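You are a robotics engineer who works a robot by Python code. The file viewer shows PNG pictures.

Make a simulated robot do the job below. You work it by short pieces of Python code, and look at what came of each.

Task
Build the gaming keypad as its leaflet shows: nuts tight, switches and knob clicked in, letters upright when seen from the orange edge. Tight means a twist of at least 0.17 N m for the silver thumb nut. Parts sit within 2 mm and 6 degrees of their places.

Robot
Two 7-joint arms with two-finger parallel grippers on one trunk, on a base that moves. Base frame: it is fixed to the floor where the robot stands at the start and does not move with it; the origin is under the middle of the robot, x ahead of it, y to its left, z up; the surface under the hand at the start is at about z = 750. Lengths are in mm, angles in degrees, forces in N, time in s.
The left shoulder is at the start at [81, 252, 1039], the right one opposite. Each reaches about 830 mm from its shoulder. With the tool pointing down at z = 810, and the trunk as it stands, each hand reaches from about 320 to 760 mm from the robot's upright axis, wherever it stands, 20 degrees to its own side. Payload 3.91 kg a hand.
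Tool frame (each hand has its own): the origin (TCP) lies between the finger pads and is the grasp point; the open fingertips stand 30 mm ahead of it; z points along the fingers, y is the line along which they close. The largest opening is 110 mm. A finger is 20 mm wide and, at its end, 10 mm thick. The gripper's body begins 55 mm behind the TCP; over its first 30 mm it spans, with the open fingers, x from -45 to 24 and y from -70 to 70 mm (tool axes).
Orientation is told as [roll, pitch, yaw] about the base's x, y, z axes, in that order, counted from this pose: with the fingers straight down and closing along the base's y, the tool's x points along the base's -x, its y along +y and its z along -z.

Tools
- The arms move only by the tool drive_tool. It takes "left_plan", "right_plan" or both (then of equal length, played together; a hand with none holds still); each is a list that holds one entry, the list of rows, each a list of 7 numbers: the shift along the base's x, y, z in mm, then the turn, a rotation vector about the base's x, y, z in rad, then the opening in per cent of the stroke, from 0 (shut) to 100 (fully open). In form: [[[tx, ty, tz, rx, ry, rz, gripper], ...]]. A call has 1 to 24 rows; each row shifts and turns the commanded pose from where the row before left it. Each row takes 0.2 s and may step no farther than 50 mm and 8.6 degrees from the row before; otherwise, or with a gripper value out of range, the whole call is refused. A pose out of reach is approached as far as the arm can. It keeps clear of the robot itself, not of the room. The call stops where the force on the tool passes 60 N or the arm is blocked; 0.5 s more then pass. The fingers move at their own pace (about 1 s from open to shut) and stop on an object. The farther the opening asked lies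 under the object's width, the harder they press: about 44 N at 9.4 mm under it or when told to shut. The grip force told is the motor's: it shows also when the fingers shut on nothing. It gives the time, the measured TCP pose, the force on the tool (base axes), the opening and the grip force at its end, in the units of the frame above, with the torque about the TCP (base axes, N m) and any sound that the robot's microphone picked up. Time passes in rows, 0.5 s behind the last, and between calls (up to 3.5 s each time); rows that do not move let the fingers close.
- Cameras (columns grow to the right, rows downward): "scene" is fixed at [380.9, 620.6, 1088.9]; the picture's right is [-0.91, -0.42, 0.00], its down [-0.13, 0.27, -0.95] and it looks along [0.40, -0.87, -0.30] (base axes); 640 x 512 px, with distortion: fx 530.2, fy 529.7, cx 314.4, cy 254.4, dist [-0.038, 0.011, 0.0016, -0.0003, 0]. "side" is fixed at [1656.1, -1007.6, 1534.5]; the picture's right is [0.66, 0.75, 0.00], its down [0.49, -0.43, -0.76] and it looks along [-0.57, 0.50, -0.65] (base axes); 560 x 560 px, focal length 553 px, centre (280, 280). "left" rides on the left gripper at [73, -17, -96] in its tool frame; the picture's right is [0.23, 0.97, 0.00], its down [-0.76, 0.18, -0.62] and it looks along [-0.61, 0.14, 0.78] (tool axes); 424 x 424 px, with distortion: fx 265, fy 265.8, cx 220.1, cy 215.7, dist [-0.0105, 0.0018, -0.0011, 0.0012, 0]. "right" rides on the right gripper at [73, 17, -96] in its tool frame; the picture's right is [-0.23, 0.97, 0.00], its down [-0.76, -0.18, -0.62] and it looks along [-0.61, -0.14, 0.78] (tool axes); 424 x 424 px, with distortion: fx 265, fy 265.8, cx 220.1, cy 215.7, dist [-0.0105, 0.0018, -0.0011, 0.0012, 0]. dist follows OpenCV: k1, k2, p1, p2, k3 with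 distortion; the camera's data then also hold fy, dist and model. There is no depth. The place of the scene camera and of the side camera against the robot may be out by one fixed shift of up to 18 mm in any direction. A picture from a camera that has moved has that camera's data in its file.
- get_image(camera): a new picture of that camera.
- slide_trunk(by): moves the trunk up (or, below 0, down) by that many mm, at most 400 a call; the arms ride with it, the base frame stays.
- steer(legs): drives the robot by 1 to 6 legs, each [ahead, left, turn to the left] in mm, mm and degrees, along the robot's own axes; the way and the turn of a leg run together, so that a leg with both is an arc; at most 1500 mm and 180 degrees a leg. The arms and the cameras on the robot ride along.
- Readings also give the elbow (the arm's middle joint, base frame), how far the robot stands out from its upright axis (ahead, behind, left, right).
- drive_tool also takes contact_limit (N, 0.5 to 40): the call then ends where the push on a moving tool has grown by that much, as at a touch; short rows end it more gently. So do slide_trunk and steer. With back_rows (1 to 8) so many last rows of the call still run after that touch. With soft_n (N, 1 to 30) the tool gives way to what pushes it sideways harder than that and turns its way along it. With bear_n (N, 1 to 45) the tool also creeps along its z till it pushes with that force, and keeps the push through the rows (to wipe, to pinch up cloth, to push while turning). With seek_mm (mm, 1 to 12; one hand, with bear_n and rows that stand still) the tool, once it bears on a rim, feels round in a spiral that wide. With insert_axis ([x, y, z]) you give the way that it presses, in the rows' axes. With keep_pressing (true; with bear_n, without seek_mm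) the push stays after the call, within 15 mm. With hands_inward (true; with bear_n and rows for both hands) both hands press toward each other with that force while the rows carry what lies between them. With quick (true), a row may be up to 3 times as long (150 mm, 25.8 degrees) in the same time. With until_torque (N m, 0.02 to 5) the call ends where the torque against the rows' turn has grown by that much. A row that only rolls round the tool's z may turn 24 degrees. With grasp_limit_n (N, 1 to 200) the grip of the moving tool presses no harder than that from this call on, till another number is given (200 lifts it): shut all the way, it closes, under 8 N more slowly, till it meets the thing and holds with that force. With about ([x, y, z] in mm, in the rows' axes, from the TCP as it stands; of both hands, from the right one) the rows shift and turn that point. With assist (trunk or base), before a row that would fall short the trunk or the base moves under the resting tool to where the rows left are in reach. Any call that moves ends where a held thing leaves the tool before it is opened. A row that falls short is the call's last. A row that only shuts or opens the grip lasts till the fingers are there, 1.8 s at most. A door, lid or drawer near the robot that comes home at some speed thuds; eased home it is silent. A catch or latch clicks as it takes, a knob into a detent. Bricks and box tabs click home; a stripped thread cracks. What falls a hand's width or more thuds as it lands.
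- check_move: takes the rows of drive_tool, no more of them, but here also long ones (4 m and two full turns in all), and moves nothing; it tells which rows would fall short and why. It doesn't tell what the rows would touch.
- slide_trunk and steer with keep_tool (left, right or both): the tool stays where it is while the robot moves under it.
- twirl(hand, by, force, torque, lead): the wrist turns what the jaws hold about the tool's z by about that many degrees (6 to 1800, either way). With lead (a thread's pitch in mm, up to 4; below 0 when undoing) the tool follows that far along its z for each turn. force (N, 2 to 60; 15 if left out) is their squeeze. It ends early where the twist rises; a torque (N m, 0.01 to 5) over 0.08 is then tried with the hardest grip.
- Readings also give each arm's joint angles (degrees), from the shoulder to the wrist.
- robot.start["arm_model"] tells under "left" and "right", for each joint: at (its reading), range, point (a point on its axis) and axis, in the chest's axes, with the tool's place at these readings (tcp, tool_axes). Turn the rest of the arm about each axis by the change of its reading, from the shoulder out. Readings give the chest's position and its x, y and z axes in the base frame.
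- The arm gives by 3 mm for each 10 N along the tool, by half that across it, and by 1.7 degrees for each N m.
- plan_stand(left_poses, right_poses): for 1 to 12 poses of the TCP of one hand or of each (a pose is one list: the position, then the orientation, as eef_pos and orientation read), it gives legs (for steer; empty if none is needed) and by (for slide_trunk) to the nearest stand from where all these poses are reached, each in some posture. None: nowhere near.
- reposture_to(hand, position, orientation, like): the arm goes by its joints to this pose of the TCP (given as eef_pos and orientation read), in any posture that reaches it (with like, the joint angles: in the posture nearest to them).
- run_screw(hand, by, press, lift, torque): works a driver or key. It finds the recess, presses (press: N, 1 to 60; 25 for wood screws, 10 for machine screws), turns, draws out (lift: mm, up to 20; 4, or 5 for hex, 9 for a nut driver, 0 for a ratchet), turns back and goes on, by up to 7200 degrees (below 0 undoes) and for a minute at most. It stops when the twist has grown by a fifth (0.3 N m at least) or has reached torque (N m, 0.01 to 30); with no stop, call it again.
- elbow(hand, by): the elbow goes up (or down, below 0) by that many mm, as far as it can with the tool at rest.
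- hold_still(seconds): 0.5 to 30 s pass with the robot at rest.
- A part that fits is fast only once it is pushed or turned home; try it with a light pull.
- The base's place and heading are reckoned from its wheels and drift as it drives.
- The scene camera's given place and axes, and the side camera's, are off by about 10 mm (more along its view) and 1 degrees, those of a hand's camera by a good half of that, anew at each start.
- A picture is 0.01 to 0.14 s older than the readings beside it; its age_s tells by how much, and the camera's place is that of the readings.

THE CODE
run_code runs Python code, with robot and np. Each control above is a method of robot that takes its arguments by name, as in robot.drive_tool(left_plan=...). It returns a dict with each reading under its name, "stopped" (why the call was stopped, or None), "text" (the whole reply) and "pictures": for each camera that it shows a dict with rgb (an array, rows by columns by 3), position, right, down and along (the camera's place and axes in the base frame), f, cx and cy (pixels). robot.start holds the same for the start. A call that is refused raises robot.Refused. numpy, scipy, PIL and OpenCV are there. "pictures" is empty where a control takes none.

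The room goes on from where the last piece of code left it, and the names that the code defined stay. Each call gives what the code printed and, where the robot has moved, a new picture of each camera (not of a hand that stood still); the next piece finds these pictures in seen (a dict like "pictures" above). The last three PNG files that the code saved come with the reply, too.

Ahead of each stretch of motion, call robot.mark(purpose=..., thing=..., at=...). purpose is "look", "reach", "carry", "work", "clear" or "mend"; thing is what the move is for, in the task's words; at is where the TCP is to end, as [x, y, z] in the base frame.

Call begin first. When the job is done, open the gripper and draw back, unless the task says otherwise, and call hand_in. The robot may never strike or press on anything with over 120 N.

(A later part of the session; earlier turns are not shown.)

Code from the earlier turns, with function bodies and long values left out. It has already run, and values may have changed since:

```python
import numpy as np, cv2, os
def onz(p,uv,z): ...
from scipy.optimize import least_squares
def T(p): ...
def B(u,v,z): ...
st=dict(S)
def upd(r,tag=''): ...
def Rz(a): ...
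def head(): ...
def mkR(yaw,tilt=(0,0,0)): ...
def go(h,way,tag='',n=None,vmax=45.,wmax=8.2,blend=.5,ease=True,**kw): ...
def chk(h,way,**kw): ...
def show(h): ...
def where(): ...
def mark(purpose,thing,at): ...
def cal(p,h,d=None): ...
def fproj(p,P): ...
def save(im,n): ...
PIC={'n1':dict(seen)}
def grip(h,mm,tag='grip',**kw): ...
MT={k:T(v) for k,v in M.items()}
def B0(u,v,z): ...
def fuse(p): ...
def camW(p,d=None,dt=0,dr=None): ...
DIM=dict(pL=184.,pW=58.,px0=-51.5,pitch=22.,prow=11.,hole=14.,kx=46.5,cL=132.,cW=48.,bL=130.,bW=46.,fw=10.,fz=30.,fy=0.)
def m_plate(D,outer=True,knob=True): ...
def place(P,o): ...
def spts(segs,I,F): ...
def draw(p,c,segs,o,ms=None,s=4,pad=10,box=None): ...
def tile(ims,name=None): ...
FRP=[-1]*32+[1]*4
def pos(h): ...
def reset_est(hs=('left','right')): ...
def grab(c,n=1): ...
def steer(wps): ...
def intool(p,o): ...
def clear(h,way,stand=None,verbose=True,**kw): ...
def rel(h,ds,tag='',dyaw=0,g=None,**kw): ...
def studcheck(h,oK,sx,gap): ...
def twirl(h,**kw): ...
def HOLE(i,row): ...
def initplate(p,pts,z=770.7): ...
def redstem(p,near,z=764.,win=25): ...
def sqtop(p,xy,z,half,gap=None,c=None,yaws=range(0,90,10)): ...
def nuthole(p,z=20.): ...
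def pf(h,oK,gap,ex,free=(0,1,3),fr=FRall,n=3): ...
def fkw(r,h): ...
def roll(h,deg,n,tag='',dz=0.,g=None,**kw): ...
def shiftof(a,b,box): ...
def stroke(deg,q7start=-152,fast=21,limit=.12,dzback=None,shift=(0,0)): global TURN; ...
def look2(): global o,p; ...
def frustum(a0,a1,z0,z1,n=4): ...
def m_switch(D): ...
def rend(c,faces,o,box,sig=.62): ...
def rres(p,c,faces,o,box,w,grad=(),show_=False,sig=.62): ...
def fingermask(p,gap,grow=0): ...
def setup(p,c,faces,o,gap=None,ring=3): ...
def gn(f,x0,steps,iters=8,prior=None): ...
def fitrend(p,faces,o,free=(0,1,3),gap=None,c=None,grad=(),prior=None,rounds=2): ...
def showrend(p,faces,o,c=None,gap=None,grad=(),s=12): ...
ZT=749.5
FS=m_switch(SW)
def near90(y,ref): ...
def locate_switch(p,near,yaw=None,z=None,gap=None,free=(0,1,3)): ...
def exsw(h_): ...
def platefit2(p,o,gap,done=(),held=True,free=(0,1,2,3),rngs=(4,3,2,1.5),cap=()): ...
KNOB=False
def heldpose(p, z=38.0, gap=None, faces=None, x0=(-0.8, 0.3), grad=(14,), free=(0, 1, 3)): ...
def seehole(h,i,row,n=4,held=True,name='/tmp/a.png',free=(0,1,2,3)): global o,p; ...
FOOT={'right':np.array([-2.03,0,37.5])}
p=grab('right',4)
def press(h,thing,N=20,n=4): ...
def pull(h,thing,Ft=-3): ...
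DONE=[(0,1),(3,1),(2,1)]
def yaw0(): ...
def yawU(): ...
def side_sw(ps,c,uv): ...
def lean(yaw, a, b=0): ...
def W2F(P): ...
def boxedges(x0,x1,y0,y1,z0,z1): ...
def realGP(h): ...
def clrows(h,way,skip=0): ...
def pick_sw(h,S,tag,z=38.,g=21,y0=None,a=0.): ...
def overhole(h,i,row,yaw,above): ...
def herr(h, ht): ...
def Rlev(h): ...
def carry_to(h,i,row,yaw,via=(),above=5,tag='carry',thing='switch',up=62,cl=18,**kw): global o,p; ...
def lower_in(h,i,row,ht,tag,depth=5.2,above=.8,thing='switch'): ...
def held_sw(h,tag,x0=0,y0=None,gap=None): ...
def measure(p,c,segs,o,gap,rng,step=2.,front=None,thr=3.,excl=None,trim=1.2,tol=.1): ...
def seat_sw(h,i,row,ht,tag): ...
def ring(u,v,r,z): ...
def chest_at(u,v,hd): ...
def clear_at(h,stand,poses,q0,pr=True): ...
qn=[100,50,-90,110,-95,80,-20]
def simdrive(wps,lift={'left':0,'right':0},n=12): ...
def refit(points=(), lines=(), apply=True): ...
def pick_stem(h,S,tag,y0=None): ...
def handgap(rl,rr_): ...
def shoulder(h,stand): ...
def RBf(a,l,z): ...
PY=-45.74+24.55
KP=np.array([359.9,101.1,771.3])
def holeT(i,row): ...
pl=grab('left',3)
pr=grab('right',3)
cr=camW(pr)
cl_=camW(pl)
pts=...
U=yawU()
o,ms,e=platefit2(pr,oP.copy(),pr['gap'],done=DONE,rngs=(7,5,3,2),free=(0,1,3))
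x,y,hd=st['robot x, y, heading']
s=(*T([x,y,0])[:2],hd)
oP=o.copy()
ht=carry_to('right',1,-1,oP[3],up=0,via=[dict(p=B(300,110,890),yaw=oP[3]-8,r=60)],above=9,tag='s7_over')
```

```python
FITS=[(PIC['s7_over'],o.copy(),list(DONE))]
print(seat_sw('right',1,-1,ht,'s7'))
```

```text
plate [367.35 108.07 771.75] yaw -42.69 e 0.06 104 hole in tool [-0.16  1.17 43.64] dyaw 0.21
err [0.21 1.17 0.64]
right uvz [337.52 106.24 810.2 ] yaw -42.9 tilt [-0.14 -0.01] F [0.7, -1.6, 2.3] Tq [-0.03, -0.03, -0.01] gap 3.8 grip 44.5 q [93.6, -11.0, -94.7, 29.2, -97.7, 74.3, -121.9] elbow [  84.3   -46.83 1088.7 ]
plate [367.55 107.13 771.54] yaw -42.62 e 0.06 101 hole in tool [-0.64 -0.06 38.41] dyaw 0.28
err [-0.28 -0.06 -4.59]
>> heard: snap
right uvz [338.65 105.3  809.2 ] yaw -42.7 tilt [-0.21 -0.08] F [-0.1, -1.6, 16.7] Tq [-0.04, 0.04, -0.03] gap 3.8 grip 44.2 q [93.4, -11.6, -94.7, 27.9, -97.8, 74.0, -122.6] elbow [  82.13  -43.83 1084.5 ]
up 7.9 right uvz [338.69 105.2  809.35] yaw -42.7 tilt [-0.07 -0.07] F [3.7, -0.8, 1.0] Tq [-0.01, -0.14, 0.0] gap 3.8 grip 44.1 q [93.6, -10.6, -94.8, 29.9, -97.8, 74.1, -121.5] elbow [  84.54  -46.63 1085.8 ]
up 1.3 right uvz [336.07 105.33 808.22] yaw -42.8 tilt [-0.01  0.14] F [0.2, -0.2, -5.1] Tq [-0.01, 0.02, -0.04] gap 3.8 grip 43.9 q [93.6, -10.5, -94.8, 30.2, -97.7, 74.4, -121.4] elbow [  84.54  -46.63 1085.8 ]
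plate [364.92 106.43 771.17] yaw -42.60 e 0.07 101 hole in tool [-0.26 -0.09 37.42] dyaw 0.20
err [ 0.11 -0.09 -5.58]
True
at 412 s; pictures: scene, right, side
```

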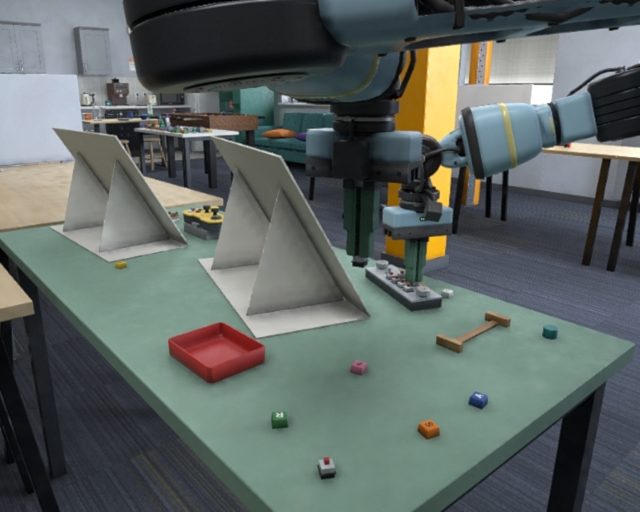

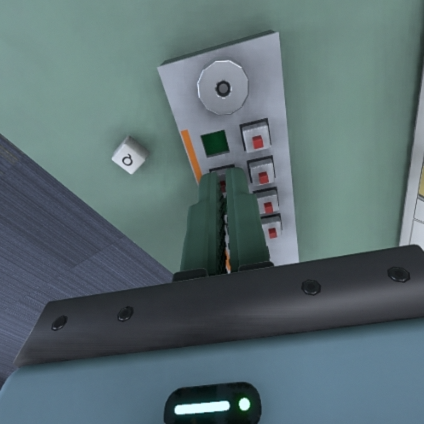

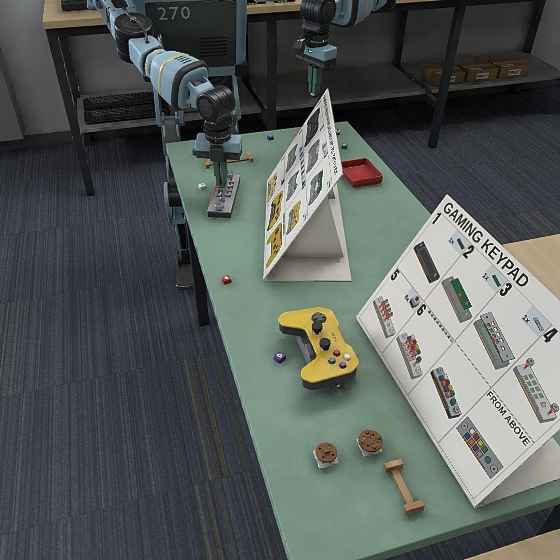

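```python
FITS.append((p,o.copy(),list(DONE)[:-1]));oP=o.copy()
for k,dn in(('s6_over',DONE[:4]),('five',DONE[:5]),('s2_seated',DONE[:1]),('s4_over',DONE[:2]),('s5_over',DONE[:3])):
    q=PIC[k];o0=np.array([628.13,-289.25,771.4,-45.5]) ;o0[:2]=np.array([259.1,-234.8])+Rz(-24.55)[:2,:2]@[359.5,101.5]
    oo,ms,e=platefit2(q,o0,q['gap'],done=dn,held=k not in('five','s2_seated'),rngs=(6,4,3,2));print(k,oo.round(2),e,len(ms[0]));FITS.append((q,oo,list(dn)))
STM=dict(s=2.2,z0=7.,z1=12.,dx=0.,dy=0.)
def polycent(Q):
    H=cv2.convexHull(Q.astype(np.float32))[:,0].astype(float);x,y=H.T;x1,y1=np.roll(x,-1),np.roll(y,-1);cr_=x*y1-x1*y;A=cr_.sum()/2
    return np.array([((x+x1)*cr_).sum(),((y+y1)*cr_).sum()])/(6*A),abs(A),H
def stempred(c,o,i,row,S=None):
    S=STM if S is None else S
    return polycent(fproj(c,place([HOLE(i,row)+(x+S['dx'],y+S['dy'],z) for x in(-S['s'],S['s']) for y in(-S['s'],S['s']) for z in(S['z0'],S['z1'])],o)))
def stemmeas(p,c,o,i,row,mask=None,win=4):
    q,A,H=stempred(c,o,i,row)
    m=np.zeros((424,424),np.uint8);cv2.fillConvexPoly(m,H.round().astype(np.int32),1)
    if H.min()<4 or H.max()>419:return None
    if mask is not None and (cv2.dilate(m,np.ones((3,3),np.uint8))*mask).any():return None
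    m=cv2.dilate(m,np.ones((2*win+1,2*win+1),np.uint8));im=p['rgb'].astype(float)
    red=(im[...,0]-im[...,1])/(im[...,0]+im[...,1]+8)
    top=np.percentile(red[m>0],97)
    if top<.2:return None
    w=np.clip((red-.18*top)/(.5*top),0,1)*m;yy,xx=np.mgrid[:424,:424]
    if not .55<w.sum()/A<1.6:return None
    return np.array([(w*xx).sum(),(w*yy).sum()])/w.sum(),w.sum()/A
OBS=[]
for q,oo,dn in FITS:
    c=camW(q);mk=fingermask(q,q['gap'],1)
    for i,row in dn:
        m=stemmeas(q,c,oo,i,row,mk)
        if m is not None: OBS.append((c,oo,i,row,m[0]));print(q['hand'],i,row,(m[0]-stempred(c,oo,i,row)[0]).round(2),round(m[1],2),end=' | ')
    print()
def f(x): return np.concatenate([m-stempred(c,oo,i,row,dict(s=2.2,z0=7+x[0],z1=12+x[0],dx=x[1],dy=x[2]))[0] for c,oo,i,row,m in OBS])
s=least_squares(f,[0,0,0.],loss='soft_l1',f_scale=.3,diff_step=.05,x_scale=1) if False else least_squares(f,[.1,.1,.1],loss='soft_l1',f_scale=.3,diff_step=.1);print(s.x,np.std(s.fun))
```

```text
s6_over [ 628.37 -292.38  771.17  -45.79] 0.07948903515719186 123
five [ 628.26 -293.46  770.92  -45.67] 0.1187133184514683 165
s2_seated [ 628.44 -290.95  771.97  -45.36] 0.14408412212449073 124
s4_over [ 627.89 -291.52  772.45  -45.67] 0.08896633495826325 120
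s5_over [ 628.7  -291.84  771.45  -45.7 ] 0.08994798688782073 91
right 0 1 [0.36 0.44] 1.0 | right 1 1 [0.41 0.27] 0.96 | 
right 0 1 [0.48 0.38] 1.02 | right 1 1 [0.43 0.35] 1.0 | 
right 0 1 [0.56 0.11] 1.13 | right 3 1 [0.41 0.33] 0.97 | right 2 1 [0.39 0.33] 1.0 | right 1 1 [0.52 0.31] 1.03 | 
right 0 1 [0.19 0.07] 1.12 | right 3 1 [0.21 0.3 ] 0.94 | right 2 1 [0.16 0.28] 0.95 | right 1 1 [0.18 0.23] 0.98 | right 3 -1 [-0.01  0.42] 0.91 | 
left 0 1 [0.14 0.29] 0.97 | 
right 0 1 [0.14 0.88] 0.97 | 
right 0 1 [0.19 0.81] 0.95 | 
[0.55 0.06 0.14] 0.1567397703324971
at 412 s; pictures: none, as the robot has not moved
```

```python
STM=dict(s=2.2,z0=7.55,z1=12.55,dx=0.,dy=.1)
HELD=dict(w=10.)
CAPZ=(5,20)
def platefit2(p,o,gap,done=(),held=True,free=(0,1,2,3),rngs=(4,3,2,1.5),cap=(),wst=3.):
    c=camW(p);t,R=fuse(p);o=np.array(o,float);segs=m_plate(DIM);free=list(free);fm=fingermask(p,gap,1)
    for rng in list(rngs)+[2,1.5]:
        m=np.zeros((424,424),np.uint8)
        def blk(V): cv2.fillConvexPoly(m,cv2.convexHull(fproj(c,V).round().astype(np.int32)),1)
        if held: blk(np.array([(x+FOOT[p['hand']][0],y,z) for x in(-HELD['w'],HELD['w']) for y in(-HELD['w'],HELD['w']) for z in(20,FOOT[p['hand']][2]+1)])@R.T+t)
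        for i,rw in cap: blk(place([HOLE(i,rw)+(x,y,z) for x in(-9.5,9.5) for y in(-9.5,9.5) for z in CAPZ],o))
        for sx,rad,hh in((-77.8,12.6,13),(77.8,12.6,13),(47,10 if KNOB else 3.5,22 if KNOB else 12)): blk(place([(sx+rad*np.cos(a),rad*np.sin(a),z) for a in np.arange(0,6.28,.5) for z in(0,hh)],o))
        ms_=((m>0)|(fm>0)).astype(np.uint8)
        for i,rw in done: blk(place([HOLE(i,rw)+(x,y,z) for x in(-7.8,7.8) for y in(-7.8,7.8) for z in(0,9)],o))
        m=cv2.dilate(m,np.ones((5,5),np.uint8))
        def ex(P,I):
            q=np.clip(fproj(c,place(P,o)).round().astype(int),0,423);bad=m[q[:,1],q[:,0]]>0
            return bad|((I==32)&(P[:,0]>-62)&(P[:,0]<62))
        I,F,q,n=measure(p,c,segs,o,gap,rng,front=FRP,excl=ex);Pm=spts(segs,I,F)
        SM=[(i,rw,stemmeas(p,c,o,i,rw,ms_,win=int(max(3,rng)))) for i,rw in done if (i,rw) not in cap];SM=[(i,rw,a[0]) for i,rw,a in SM if a is not None]
        def f(x):
            oo=o.copy();oo[free]=x+o[free]
            r=[((fproj(c,place(Pm,oo))-q)*n).sum(1)] if len(I) else []
            r+=[np.tile(a-stempred(c,oo,i,rw)[0],int(wst)) for i,rw,a in SM]
            return np.concatenate(r)
        def J(x): return np.array([(f(x+d)-f(x-d))/.1 for d in np.eye(len(free))*.05]).T
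        s=least_squares(f,np.zeros(len(free)),jac=J,loss='cauchy',f_scale=.3*rng/1.5);o[free]+=s.x
    Jm=J(np.zeros(len(free)));PF.update(stems=len(SM),sd=np.sqrt(np.diag(np.linalg.pinv(Jm.T@Jm)))*.3,SM=SM)
    return o,(I,F,q,n),np.median(np.abs(s.fun))
PF={}
for q,oo,dn in FITS[:3]:
    o2,ms,e=platefit2(q,oo+[1,-1,.5,.3],q['gap'],done=dn);print((o2-oo).round(2),e,PF['stems'],PF['sd'].round(2))
wr=[dict(d=[0,0,50],r=40),dict(p=RBf(390,-230,930),yaw=head()-45,tilt=[0,0,0],g=24)]
clear('right',wr);print(chk('right',wr),T(wr[-1]['p']))
mark('clear','switch',wr[-1]['p'])
grip('right',11)
go('right',wr,'s7_away');show('right')
mark('carry','switch',place(HOLE(2,-1),oP)+[0,0,37])
r=upd(robot.steer(legs=[[0,0,-6]]),'turn');reset_est();print(r['stopped']);where();show('left')
```

```text
[ 0.02 -0.   -0.03  0.  ] 0.07724637466758433 2 [0.07 0.05 0.14 0.03]
[ 0.01  0.01 -0.02  0.  ] 0.06903173090862684 2 [0.06 0.04 0.12 0.03]
[ 0.02 -0.   -0.02 -0.  ] 0.07732790450811694 4 [0.03 0.02 0.09 0.02]
right clearance {'upper': (439, 0), 'elbow': (430, 0), 'fore': (212, 0), 'wrist': (151, 0), 'body': (113, 0), 'fing': (118, 0)} of 10 ik err 0.0 q [103.0, 55.0, -94.0, 125.0, -100.0, 84.0, -64.0] elbow [ -35. -386. 1155.]
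every row is in reach [ 115.5  -118.88  930.  ]
right uvz [ 116.78 -117.21  932.33] yaw -71.3 tilt [ 0.   -0.32] F [0.2, 0.6, 0.4] Tq [0.0, 0.02, 0.01] gap 23.7 grip 0.0 q [102.7, 54.6, -92.4, 125.1, -99.7, 85.1, -64.5] elbow [ -33.3  -384.06 1153.5 ]
None
robot uv [-255.01  139.11] heading -32.7 chest [99.6, -15.2, 1194.0] out [466.0, 280.0, 620.0, 570.0]
left uvz [185.92 372.98 957.1 ] yaw 87.3 tilt [-0.  -0.1] F [-0.3, -0.4, 0.2] Tq [0.01, -0.06, 0.01] gap 3.7 grip 44.4 q [92.9, 67.9, -76.5, 125.6, -97.7, 91.1, -3.3] elbow [  40.66  647.   1145.5 ]
at 417 s; pictures: scene, right, left, side
```

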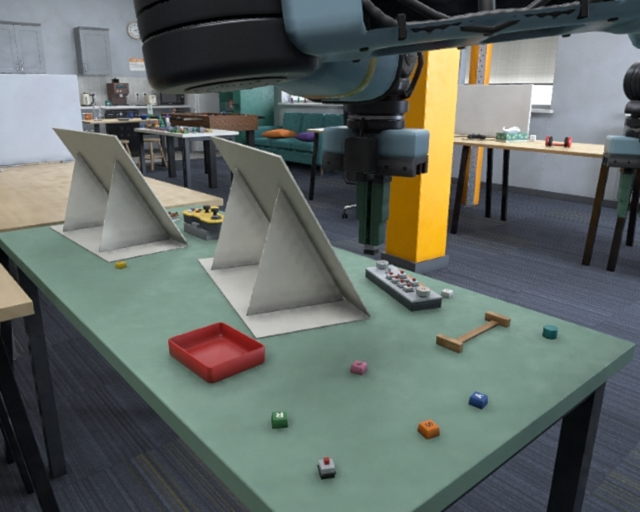

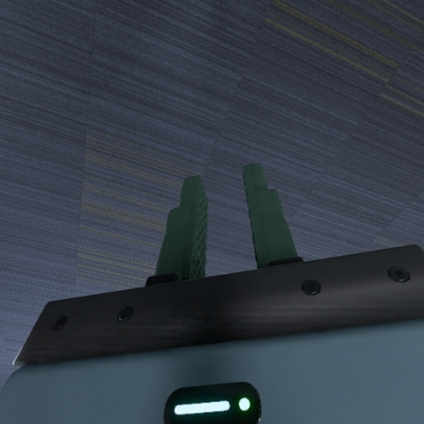

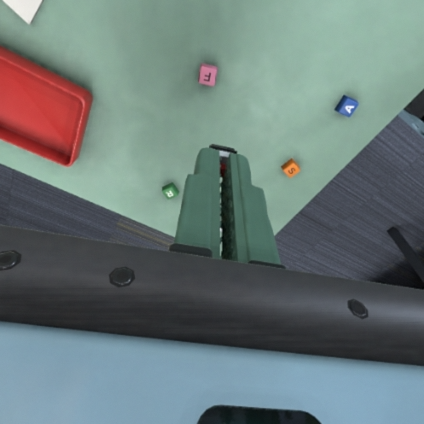

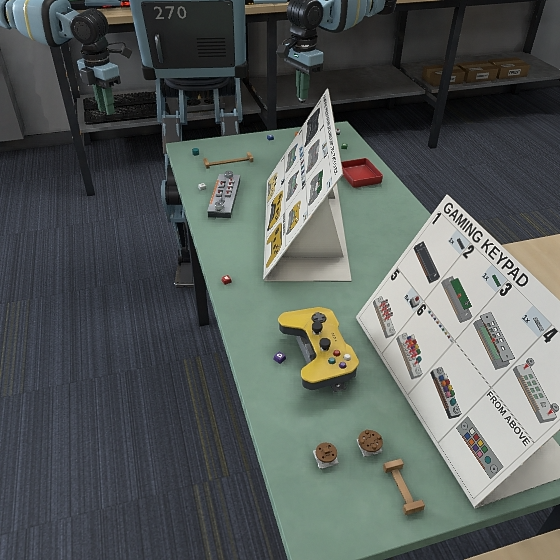

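```python
pl=grab('left',4);PIC['N2_l']=pl;GP=realGP('left')
ht=carry_to('left',2,-1,oP[3]+180,up=0,via=[dict(p=B(225,175,915),yaw=oP[3]+168,r=90)],above=11,tag='s8_over',cl=40)
print(PF)
```

```text
left clearance {'upper': (155, 7), 'elbow': (146, 7), 'fore': (118, 7), 'wrist': (126, 1), 'body': (93, 1), 'fing': (117, 10)} of 11 ik err 0.0 q [91.0, 5.0, -81.0, 46.0, -110.0, 81.0, 31.0] elbow [ 149.  318. 1074.]
every row is in reach
left uvz [356.37  95.92 824.94] yaw 137.2 tilt [0. 0.] F [1.1, -1.1, -0.8] Tq [0.0, -0.02, 0.0] gap 3.7 grip 44.1 q [90.7, 4.5, -80.7, 46.3, -110.2, 81.1, 31.6] elbow [ 149.91  318.24 1072.4 ]
plate [365.09 108.25 771.62] yaw -42.33 e 0.10 77 hole in tool [-0.3  -2.82 53.05] dyaw 0.47
err [-0.77 -3.22 10.05]
{'stems': 3, 'sd': array([0.05, 0.07, 0.17, 0.03]), 'SM': [(3, 1, array([178.88, 108.5 ])), (2, 1, array([174.17, 147.67])), (3, -1, array([222.68, 118.22]))]}
at 419 s; pictures: scene, left, side, a.png
```

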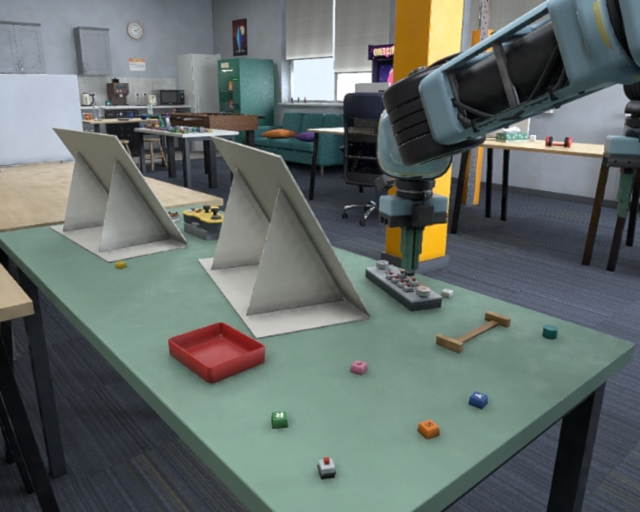

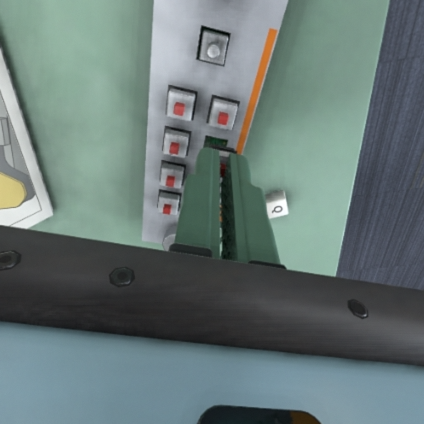

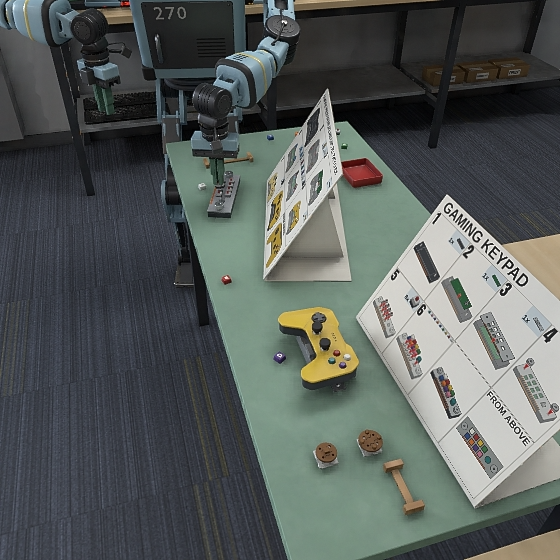

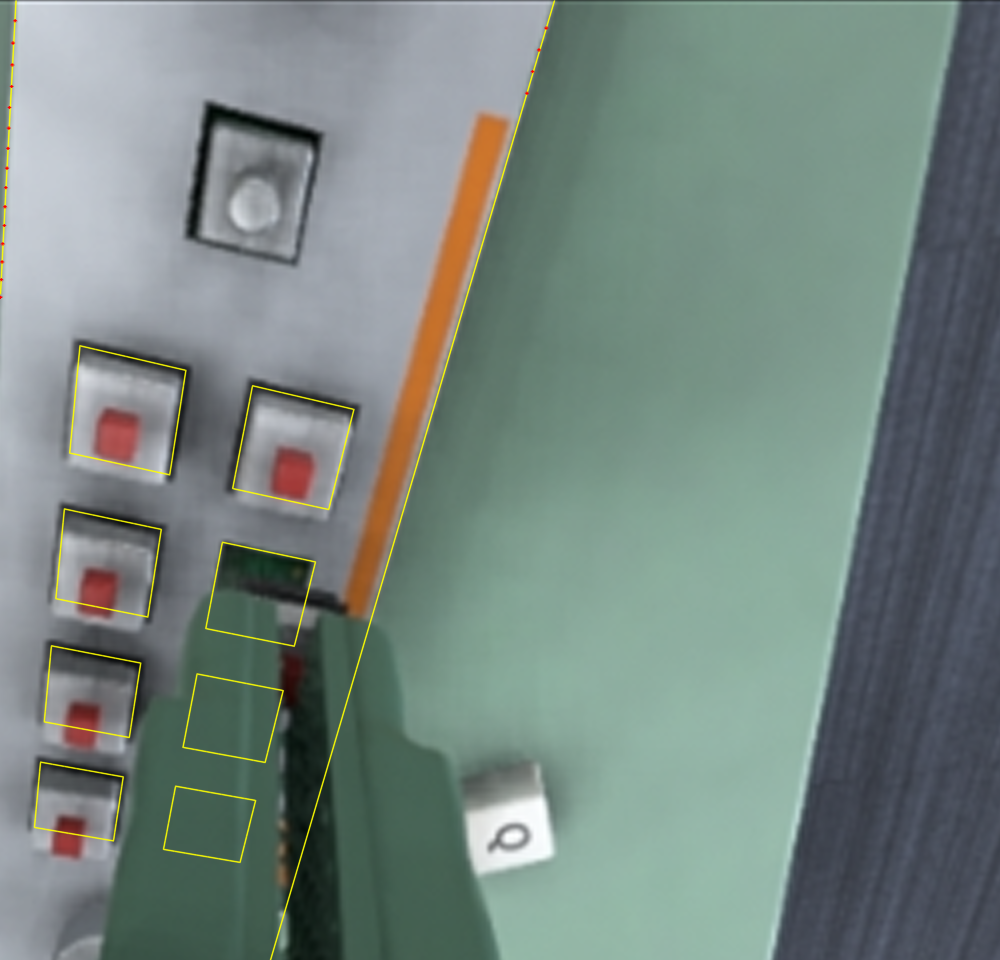

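```python
FITS.append((PIC['s8_over'],o.copy(),list(DONE)))
def pull(h,thing,Ft=-2.5):
    mark('work',thing,pos(h)+[0,0,.5])
    for k in range(3):
        F=st[h+'_force'][2]
        if F<-1.5:break
        dz=min(9.5,(F-Ft)/(2.4 if k==0 else 4.0));z0=pos(h)[2]
        rel(h,[[0,0,dz/3]]*3 if dz>2 else [[0,0,dz]],'pull');print('up %.1f'%dz,end=' ');show(h)
        if pos(h)[2]-z0>2.5:break
print(seat_sw('left',2,-1,ht,'s8'))
```

```text
plate [364.6  107.66 771.43] yaw -42.36 e 0.09 73 hole in tool [ 0.34  1.04 43.75] dyaw 0.44
err [-0.13  0.64  0.75]
left uvz [356.42  99.2  809.46] yaw 137.2 tilt [0.07 0.07] F [-0.2, 0.6, 0.8] Tq [0.05, -0.01, 0.0] gap 3.7 grip 43.8 q [89.7, 3.8, -81.0, 43.9, -110.4, 79.5, 30.1] elbow [ 147.83  315.89 1065.4 ]
plate [364.6  108.34 771.53] yaw -42.34 e 0.09 70 hole in tool [ 0.19  0.29 38.16] dyaw 0.46
err [-0.28 -0.11 -4.84]
>> heard: snap
left uvz [355.84  99.8  808.71] yaw 137.2 tilt [ 0.07 -0.07] F [-1.9, 4.5, 16.6] Tq [0.16, 0.05, -0.01] gap 3.7 grip 44.1 q [89.5, 3.4, -81.1, 43.0, -110.5, 79.3, 29.7] elbow [ 145.83  308.52 1066.1 ]
up 8.0 left uvz [355.92  99.84 808.85] yaw 137.2 tilt [0.14 0.15] F [-1.3, 3.1, -0.1] Tq [0.04, 0.03, 0.02] gap 3.7 grip 44.1 q [89.6, 3.7, -81.1, 43.6, -110.4, 79.5, 30.0] elbow [ 149.39  315.77 1066.4 ]
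up 0.6 left uvz [355.92  99.84 809.12] yaw 137.2 tilt [0.14 0.15] F [-1.9, 1.5, -0.3] Tq [0.03, 0.05, -0.01] gap 3.7 grip 43.9 q [89.6, 3.7, -81.1, 43.7, -110.4, 79.5, 30.0] elbow [ 145.12  315.67 1062.3 ]
up 0.6 left uvz [355.92  99.84 809.37] yaw 137.2 tilt [0.14 0.15] F [-0.9, 1.1, -1.2] Tq [0.05, 0.04, 0.02] gap 3.7 grip 43.8 q [89.6, 3.7, -81.1, 43.7, -110.4, 79.5, 30.0] elbow [ 145.12  315.67 1062.3 ]
plate [364.71 108.52 772.08] yaw -42.29 e 0.10 70 hole in tool [ 0.56  0.44 37.03] dyaw 0.51
err [ 0.09  0.04 -5.97]
False
at 424 s; pictures: scene, left, side
```

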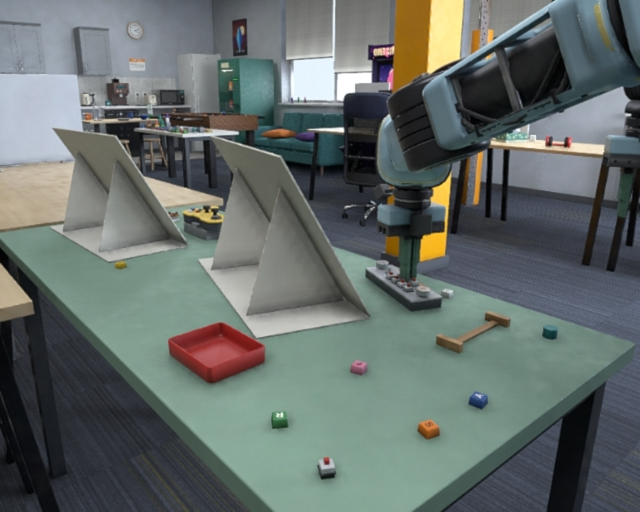

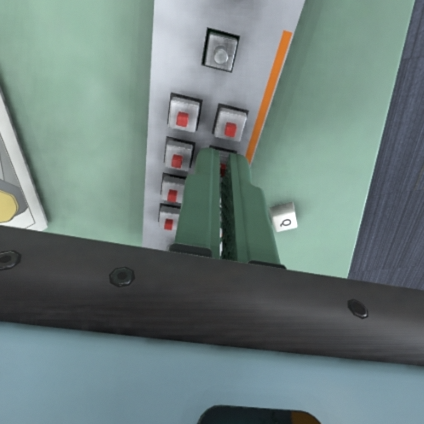

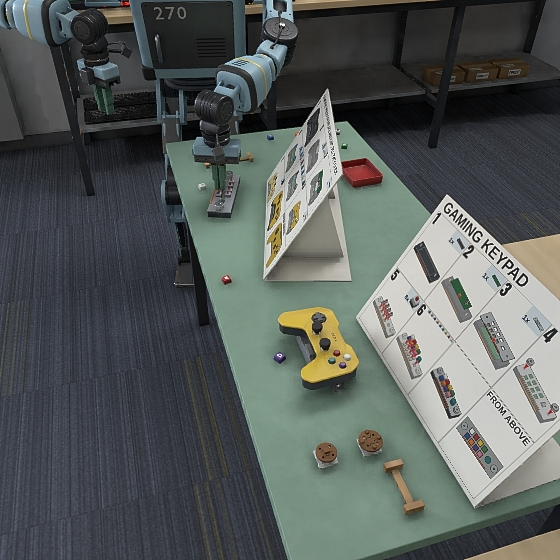

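```python
DONE.append((2,-1));oP=o.copy();oP[:3]=B(364.7,108.3,771.6);FITS.append((p,o.copy(),list(DONE)[:-1]))
q=PIC['N2_l'];c=camW(q)
print([(k,(T(onz(c,px_,ZT+10))[:2]-MT[k][:2]).round(1)) for k,px_ in(('pink',(207.3,75.5)),('blue',(349,108)),('orange',(291.5,170.5)),('green',(170,192)))])
S1=np.r_[B(80.5,531,ZT),62+yawU()];y=near90(S1[3],130)
w=[dict(d=[0,0,45],r=30),dict(p=B(215,190,872),r=120),dict(p=np.r_[S1[:2],ZT+95],yaw=y,tilt=[0,0,0],g=10,r=25),dict(p=np.r_[S1[:2],ZT+70])]
b=clear('left',w);t=chk('left',w);print(t);assert 'every row' in t and min(v[0] for v in b.values())>40
mark('clear','switch',pos('left')+[0,0,45])
grip('left',10)
mark('reach','switch',np.r_[S1[:2],ZT+43])
go('left',w,'s1_pre');show('left')
pl=grab('left',4);PIC['s1_pre']=pl
S1,e=locate_switch(pl,S1,yaw=y,gap=pl['gap']);print(T(S1[:3]),S1[3],e,intool(pl,S1))
tile([showrend(pl,FS,S1,gap=pl['gap'],grad=(14,)),cv2.resize(pl['rgb'],None,fx=2,fy=2)],'/tmp/a.png')
```

```text
[('pink', array([1.4, 1.5])), ('blue', array([-0.2,  0.9])), ('orange', array([-0.4,  1.9])), ('green', array([0.5, 0.5]))]
left clearance {'upper': (154, 1), 'elbow': (145, 1), 'fore': (111, 2), 'wrist': (127, 6), 'body': (82, 7), 'fing': (105, 4)} of 15 ik err 0.0 q [71.0, 96.0, -90.0, 128.0, -115.0, 57.0, 23.0] elbow [ -99.  709. 1187.]
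every row is in reach
left uvz [ 79.24 531.54 819.94] yaw 130.4 tilt [-0.3  -0.26] F [0.1, -0.7, -0.3] Tq [-0.05, 0.02, -0.01] gap 9.5 grip 0.0 q [65.5, 96.1, -85.2, 128.9, -115.2, 55.7, 24.0] elbow [ -97.63  705.41 1192.2 ]
[ 79.98 531.6  749.5 ] 130.12458950588052 4.570358337768952 [-0.31 -0.5  70.15]
at 428 s; pictures: scene, left, side, a.png
```

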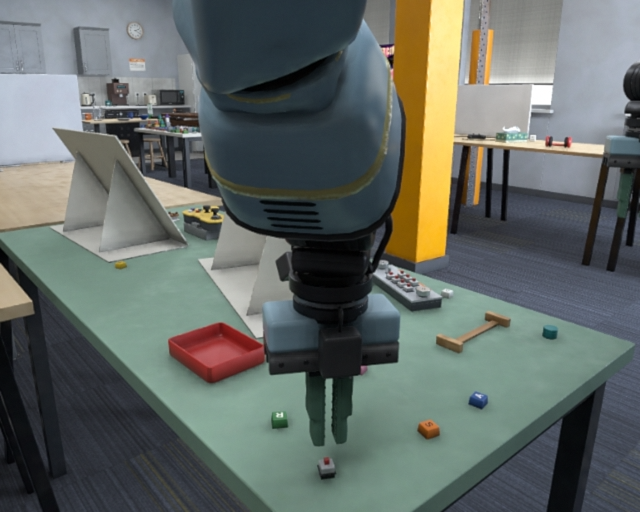

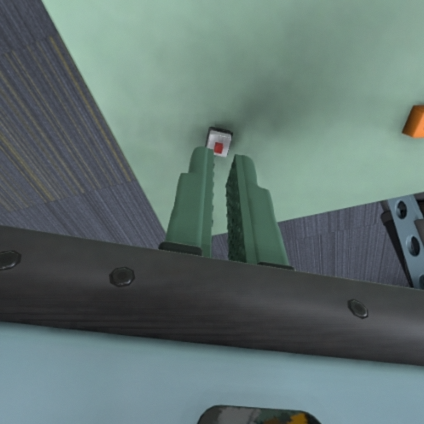

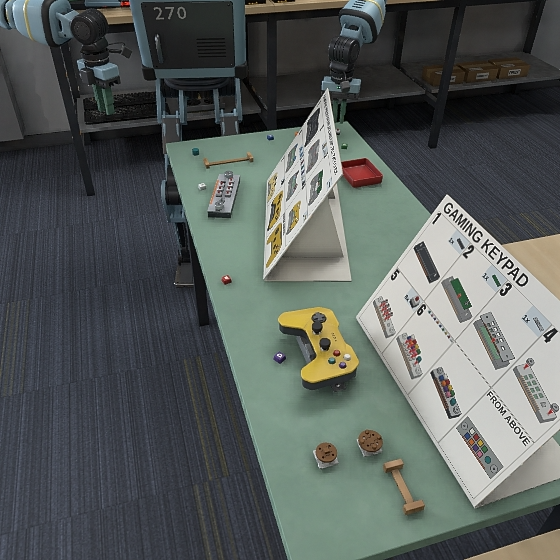

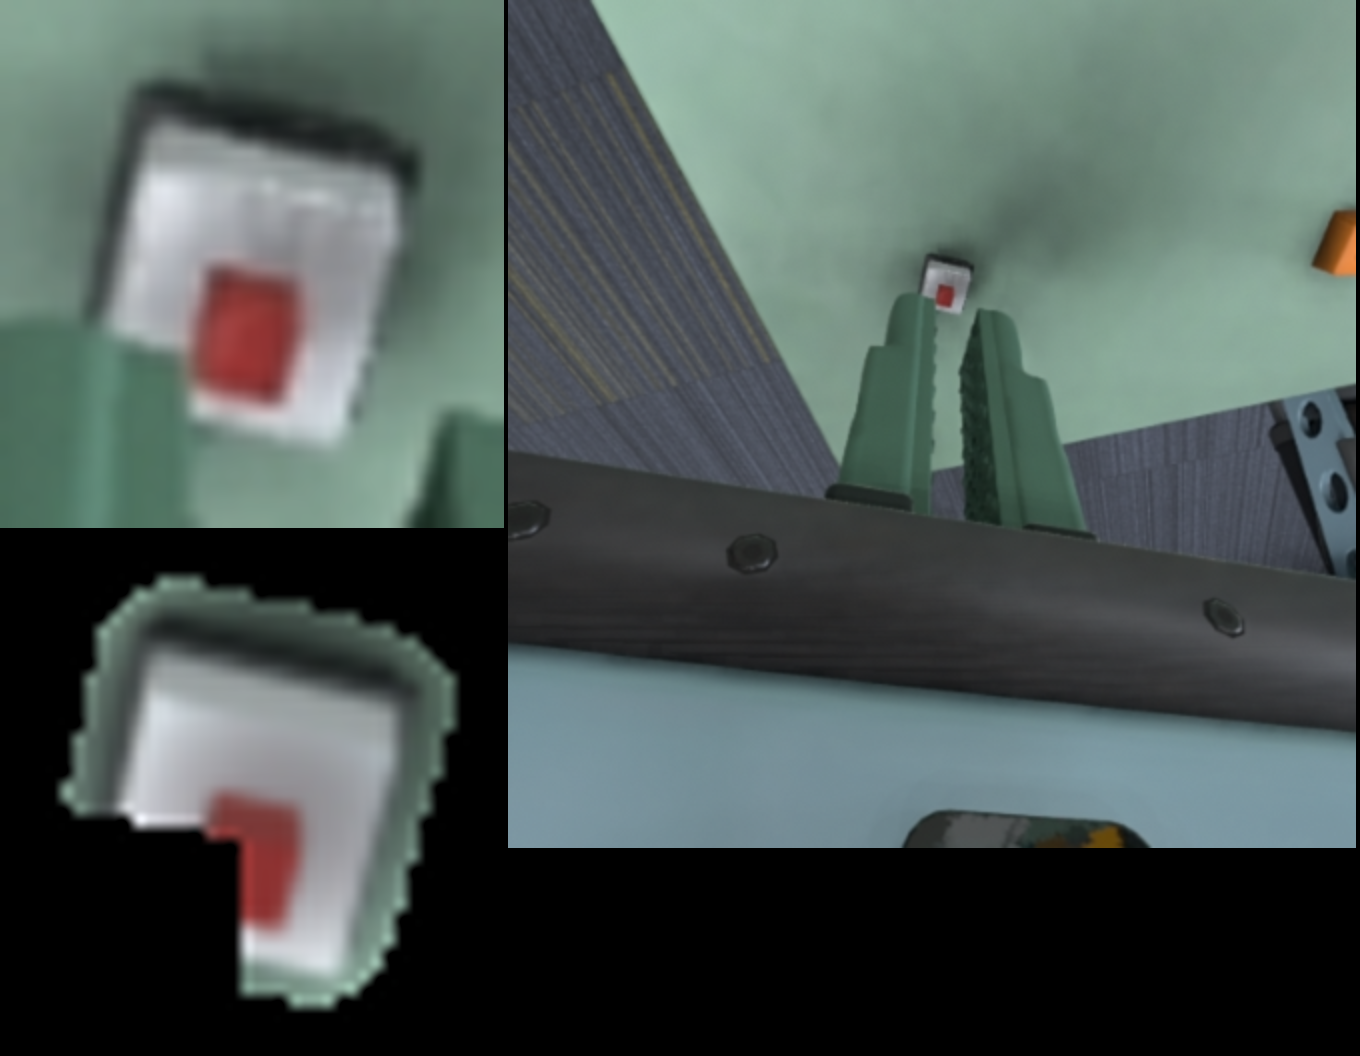

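```python
f_=pick_stem('left',S1,'s1');print(f_)
assert f_ is not None and 3<st['left_finger_gap']<4.6
import shutil;shutil.copy('/tmp/a.png','/tmp/b.png')
ht=carry_to('left',0,-1,oP[3]+180,up=55,via=[dict(p=B(205,200,868),r=120)],above=6,tag='s1_over',cl=40)
print(PF['stems'],PF['sd'])
```

```text
in tool [-1.93  0.46 49.87] 0.3225078343104997
STOPPED: stopped in row 4 (left hand): the force on the tool changed by as much as was asked; the commanded pose now lies on the row's line, as far along as the tool got
left uvz [ 81.02 532.38 791.7 ] yaw 130.2 tilt [0.22 0.05] F [-0.2, -0.2, -0.3] Tq [0.05, 0.0, 0.01] gap 9.5 grip 0.1 q [63.4, 92.5, -86.5, 125.2, -117.9, 53.9, 24.8] elbow [ -81.88  705.37 1180.3 ]
in tool [-0.11  1.34 41.73]
left uvz [ 80.4  532.29 791.46] yaw 130.2 tilt [0.22 0.05] F [-0.3, -0.1, -0.3] Tq [0.02, 0.02, -0.01] gap 3.8 grip 43.9 q [63.3, 92.6, -86.6, 125.2, -118.0, 53.8, 24.8] elbow [ -81.88  705.37 1180.3 ]
held [-0.2   1.13 42.07] 0.38782148113699577
[ 0.39  0.4  43.  ]
left clearance {'upper': (155, 12), 'elbow': (146, 12), 'fore': (113, 13), 'wrist': (130, 7), 'body': (89, 6), 'fing': (108, 9)} of 14 ik err 0.0 q [86.0, 13.0, -78.0, 66.0, -114.0, 85.0, 41.0] elbow [ 147.  370. 1051.]
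every row is in reach
left uvz [314.72 115.14 822.35] yaw 137.6 tilt [-0.13 -0.15] F [0.3, 0.2, -0.4] Tq [0.0, 0.0, -0.02] gap 3.8 grip 44.4 q [85.4, 13.3, -76.8, 66.2, -115.9, 85.6, 41.1] elbow [ 144.16  368.83 1048.  ]
plate [365.36 108.21 771.79] yaw -42.27 e 0.11 58 hole in tool [ 1.25  0.48 50.32] dyaw 0.13
err [0.85 0.08 7.32]
6 [0.03 0.04 0.11 0.04]
at 434 s; pictures: scene, left, side, b.png, a.png
```

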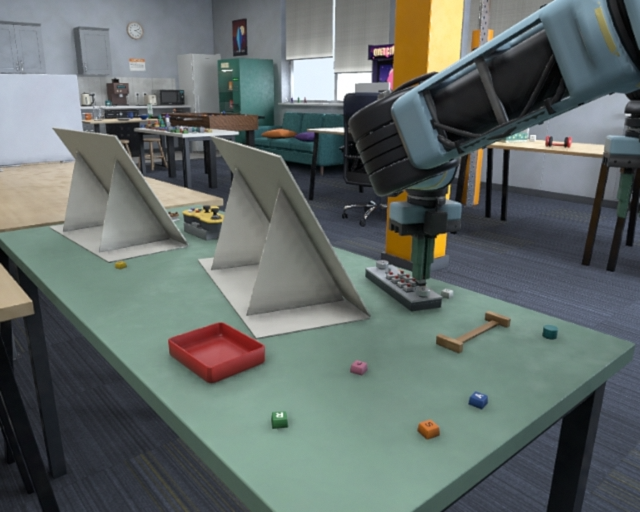

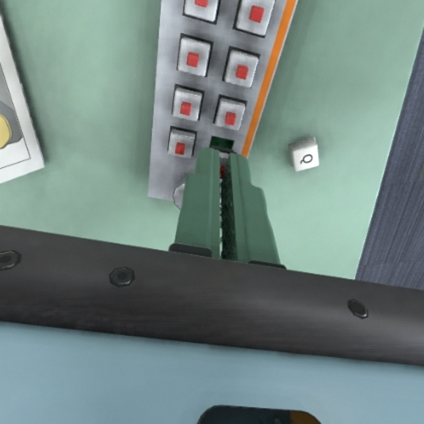

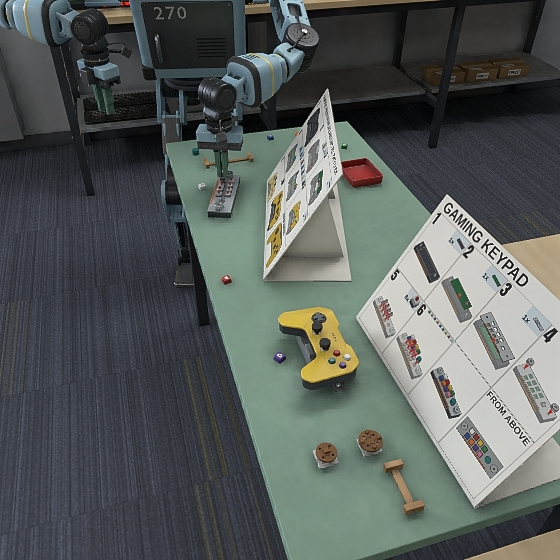

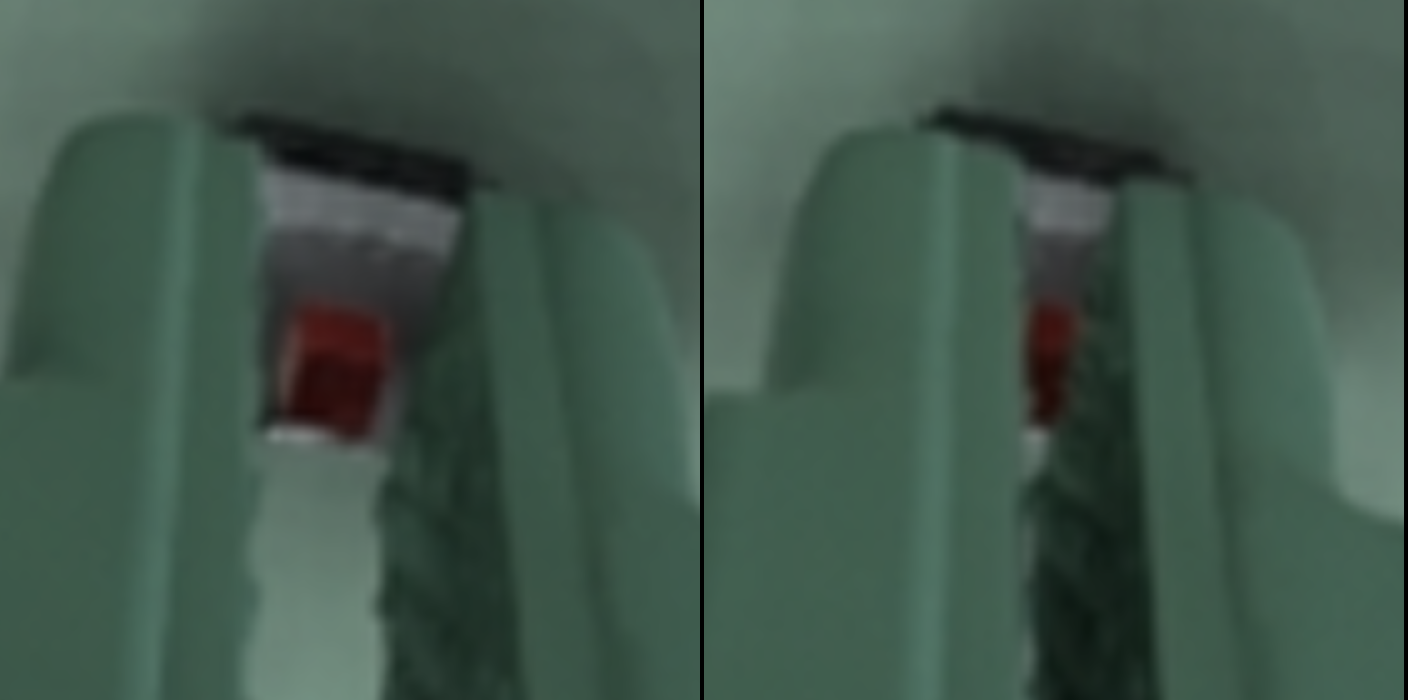

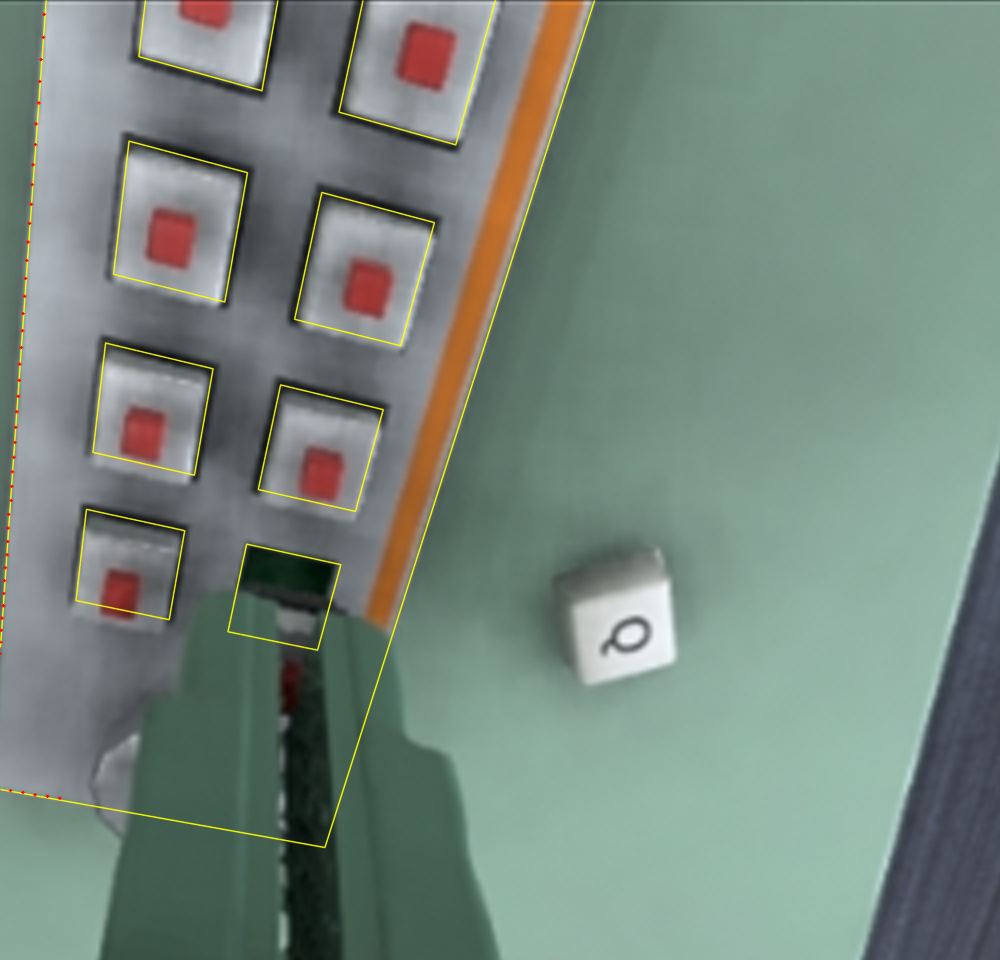

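```python
FOOT['left'][0]=-.3;FITS.append((PIC['s1_over'],o.copy(),list(DONE)))
def pull(h,thing,Ft=-2.5):
    mark('work',thing,pos(h)+[0,0,.5])
    for k in range(2):
        F=st[h+'_force'][2]
        if F<-1.3:break
        dz=min(9.5,(F-Ft)/(2.25 if k==0 else 2.8));z0=pos(h)[2]
        rel(h,[[0,0,dz/3]]*3 if dz>2 else [[0,0,dz]],'pull');print('up %.1f'%dz,end=' ');show(h)
        if pos(h)[2]-z0>2.5:break
print(seat_sw('left',0,-1,ht,'s1'))
```

```text
plate [364.98 107.28 771.88] yaw -42.34 e 0.10 57 hole in tool [-0.31  1.47 44.09] dyaw 0.06
err [-0.01  1.07  1.09]
left uvz [316.06 113.95 809.62] yaw 137.6 tilt [-0.13 -0.15] F [0.7, 1.2, 2.1] Tq [0.04, -0.03, 0.02] gap 3.8 grip 43.9 q [84.7, 12.4, -77.2, 64.0, -116.4, 84.2, 40.2] elbow [ 145.24  366.68 1041.8 ]
plate [364.8  107.75 771.75] yaw -42.35 e 0.09 58 hole in tool [-0.63  0.24 37.86] dyaw 0.05
err [-0.33 -0.16 -5.14]
>> heard: snap
left uvz [316.28 114.85 808.11] yaw 137.6 tilt [-0.13 -0.15] F [-1.0, 3.4, 16.2] Tq [0.13, 0.02, 0.0] gap 3.8 grip 43.8 q [84.6, 12.2, -77.2, 63.5, -116.5, 84.0, 39.9] elbow [ 143.53  365.56 1042.4 ]
up 8.3 left uvz [316.38 114.89 808.25] yaw 137.6 tilt [-0.13 -0.15] F [-0.1, -0.6, -1.6] Tq [-0.03, -0.06, 0.03] gap 3.8 grip 44.1 q [84.7, 12.5, -77.2, 64.2, -116.4, 84.1, 40.3] elbow [ 143.75  367.7  1042.5 ]
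plate [364.64 108.66 771.94] yaw -42.29 e 0.08 58 hole in tool [-0.45  0.47 36.98] dyaw 0.11
err [-0.15  0.07 -6.02]
True
at 438 s; pictures: scene, left, side
```

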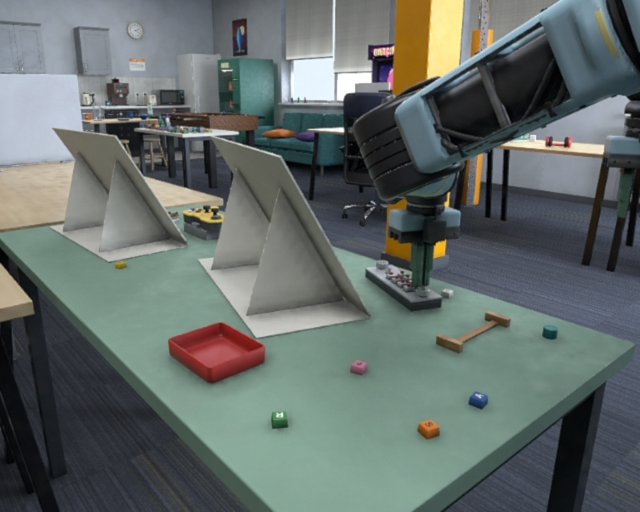

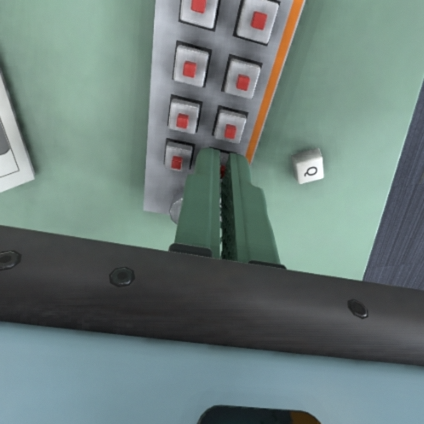

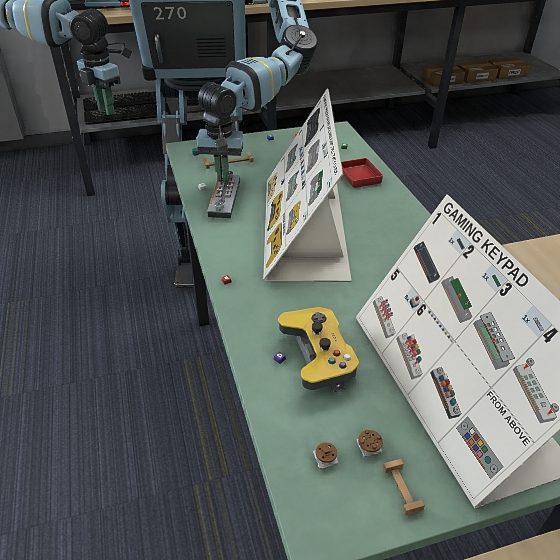

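```python
oP=o.copy();oP[:3]=B(364.8,108.2,771.8);FITS.append((p,o.copy(),list(DONE)[:-1]))
ps=grab('side',12)
src=np.float32([[446,196],[560+78,440],[474,505],[357,319]])
c=cal(ps,'side')
Q=fproj(c,np.array([B0(870,415.5,1010),B0(1290,431,1010),B0(1295,280,750),B0(873,266,750)]));print(Q)
M_=cv2.getPerspectiveTransform(np.float32(Q),np.float32([[0,0],[1500,0],[1500,1080],[0,1080]]))
save(cv2.warpPerspective(ps['rgb'],M_,(1500,1080),flags=cv2.INTER_CUBIC),'/tmp/a.png')
print([k for k in PIC])
```

```text
[[446.73 193.62]
 [630.23 365.31]
 [474.58 507.38]
 [355.43 316.41]]
['n1', 'base_pre', 'base_at', 'base_grip', 'r1', 'base_rel', 'pcb_view', 'l_wait', 'pcb_pre', 'n1right', 'n1left', 'p0left', 'p0right', 'pcb_pre2', 'pcb_at', 'pcb_at2', 'pcb_held', 'pcb_over', 'l_plate', 'pcb_low', 'pcb_low_l', 'plate_at', 'r_wait', 'plate_over', 'plate_low', 'plate_on', 'plate_rel', 'nut1_pre', 'nut1_at', 'nut1_grip', 'nut1_over', 'nut1_touch', 'nut1_a', 'nut1_b', 'nut1_c', 'nut1_d', 'nut1_e', 'nut2_pre', 'nut2_at', 'nut2_over', 'nut2_b', 's2_pre', 's3_pre', 's2_at', 's2_over', 's2_seated', 's3_open', 's3_held', 's3_over', 's4_pre', 's4_held', 's4_over', 'side_s4', 'scene_s4', 's5_mouth', 's5_pre', 's5_held', 's5_over', 's6_pre', 's6_open', 's6_held', 's6_over', 'five', 'L0_l', 'L0_r', 'L1_l', 'L1_r', 's7_pre', 's7_open', 's7_held', 's8_pre', 's8_open', 's8_held', 'N0_l', 'N0_r', 'N1_l', 'N1_r', 's7_over', 'N2_l', 's8_over', 's1_pre', 's1_open', 's1_held', 's1_over']
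at 438 s; pictures: a.png
```

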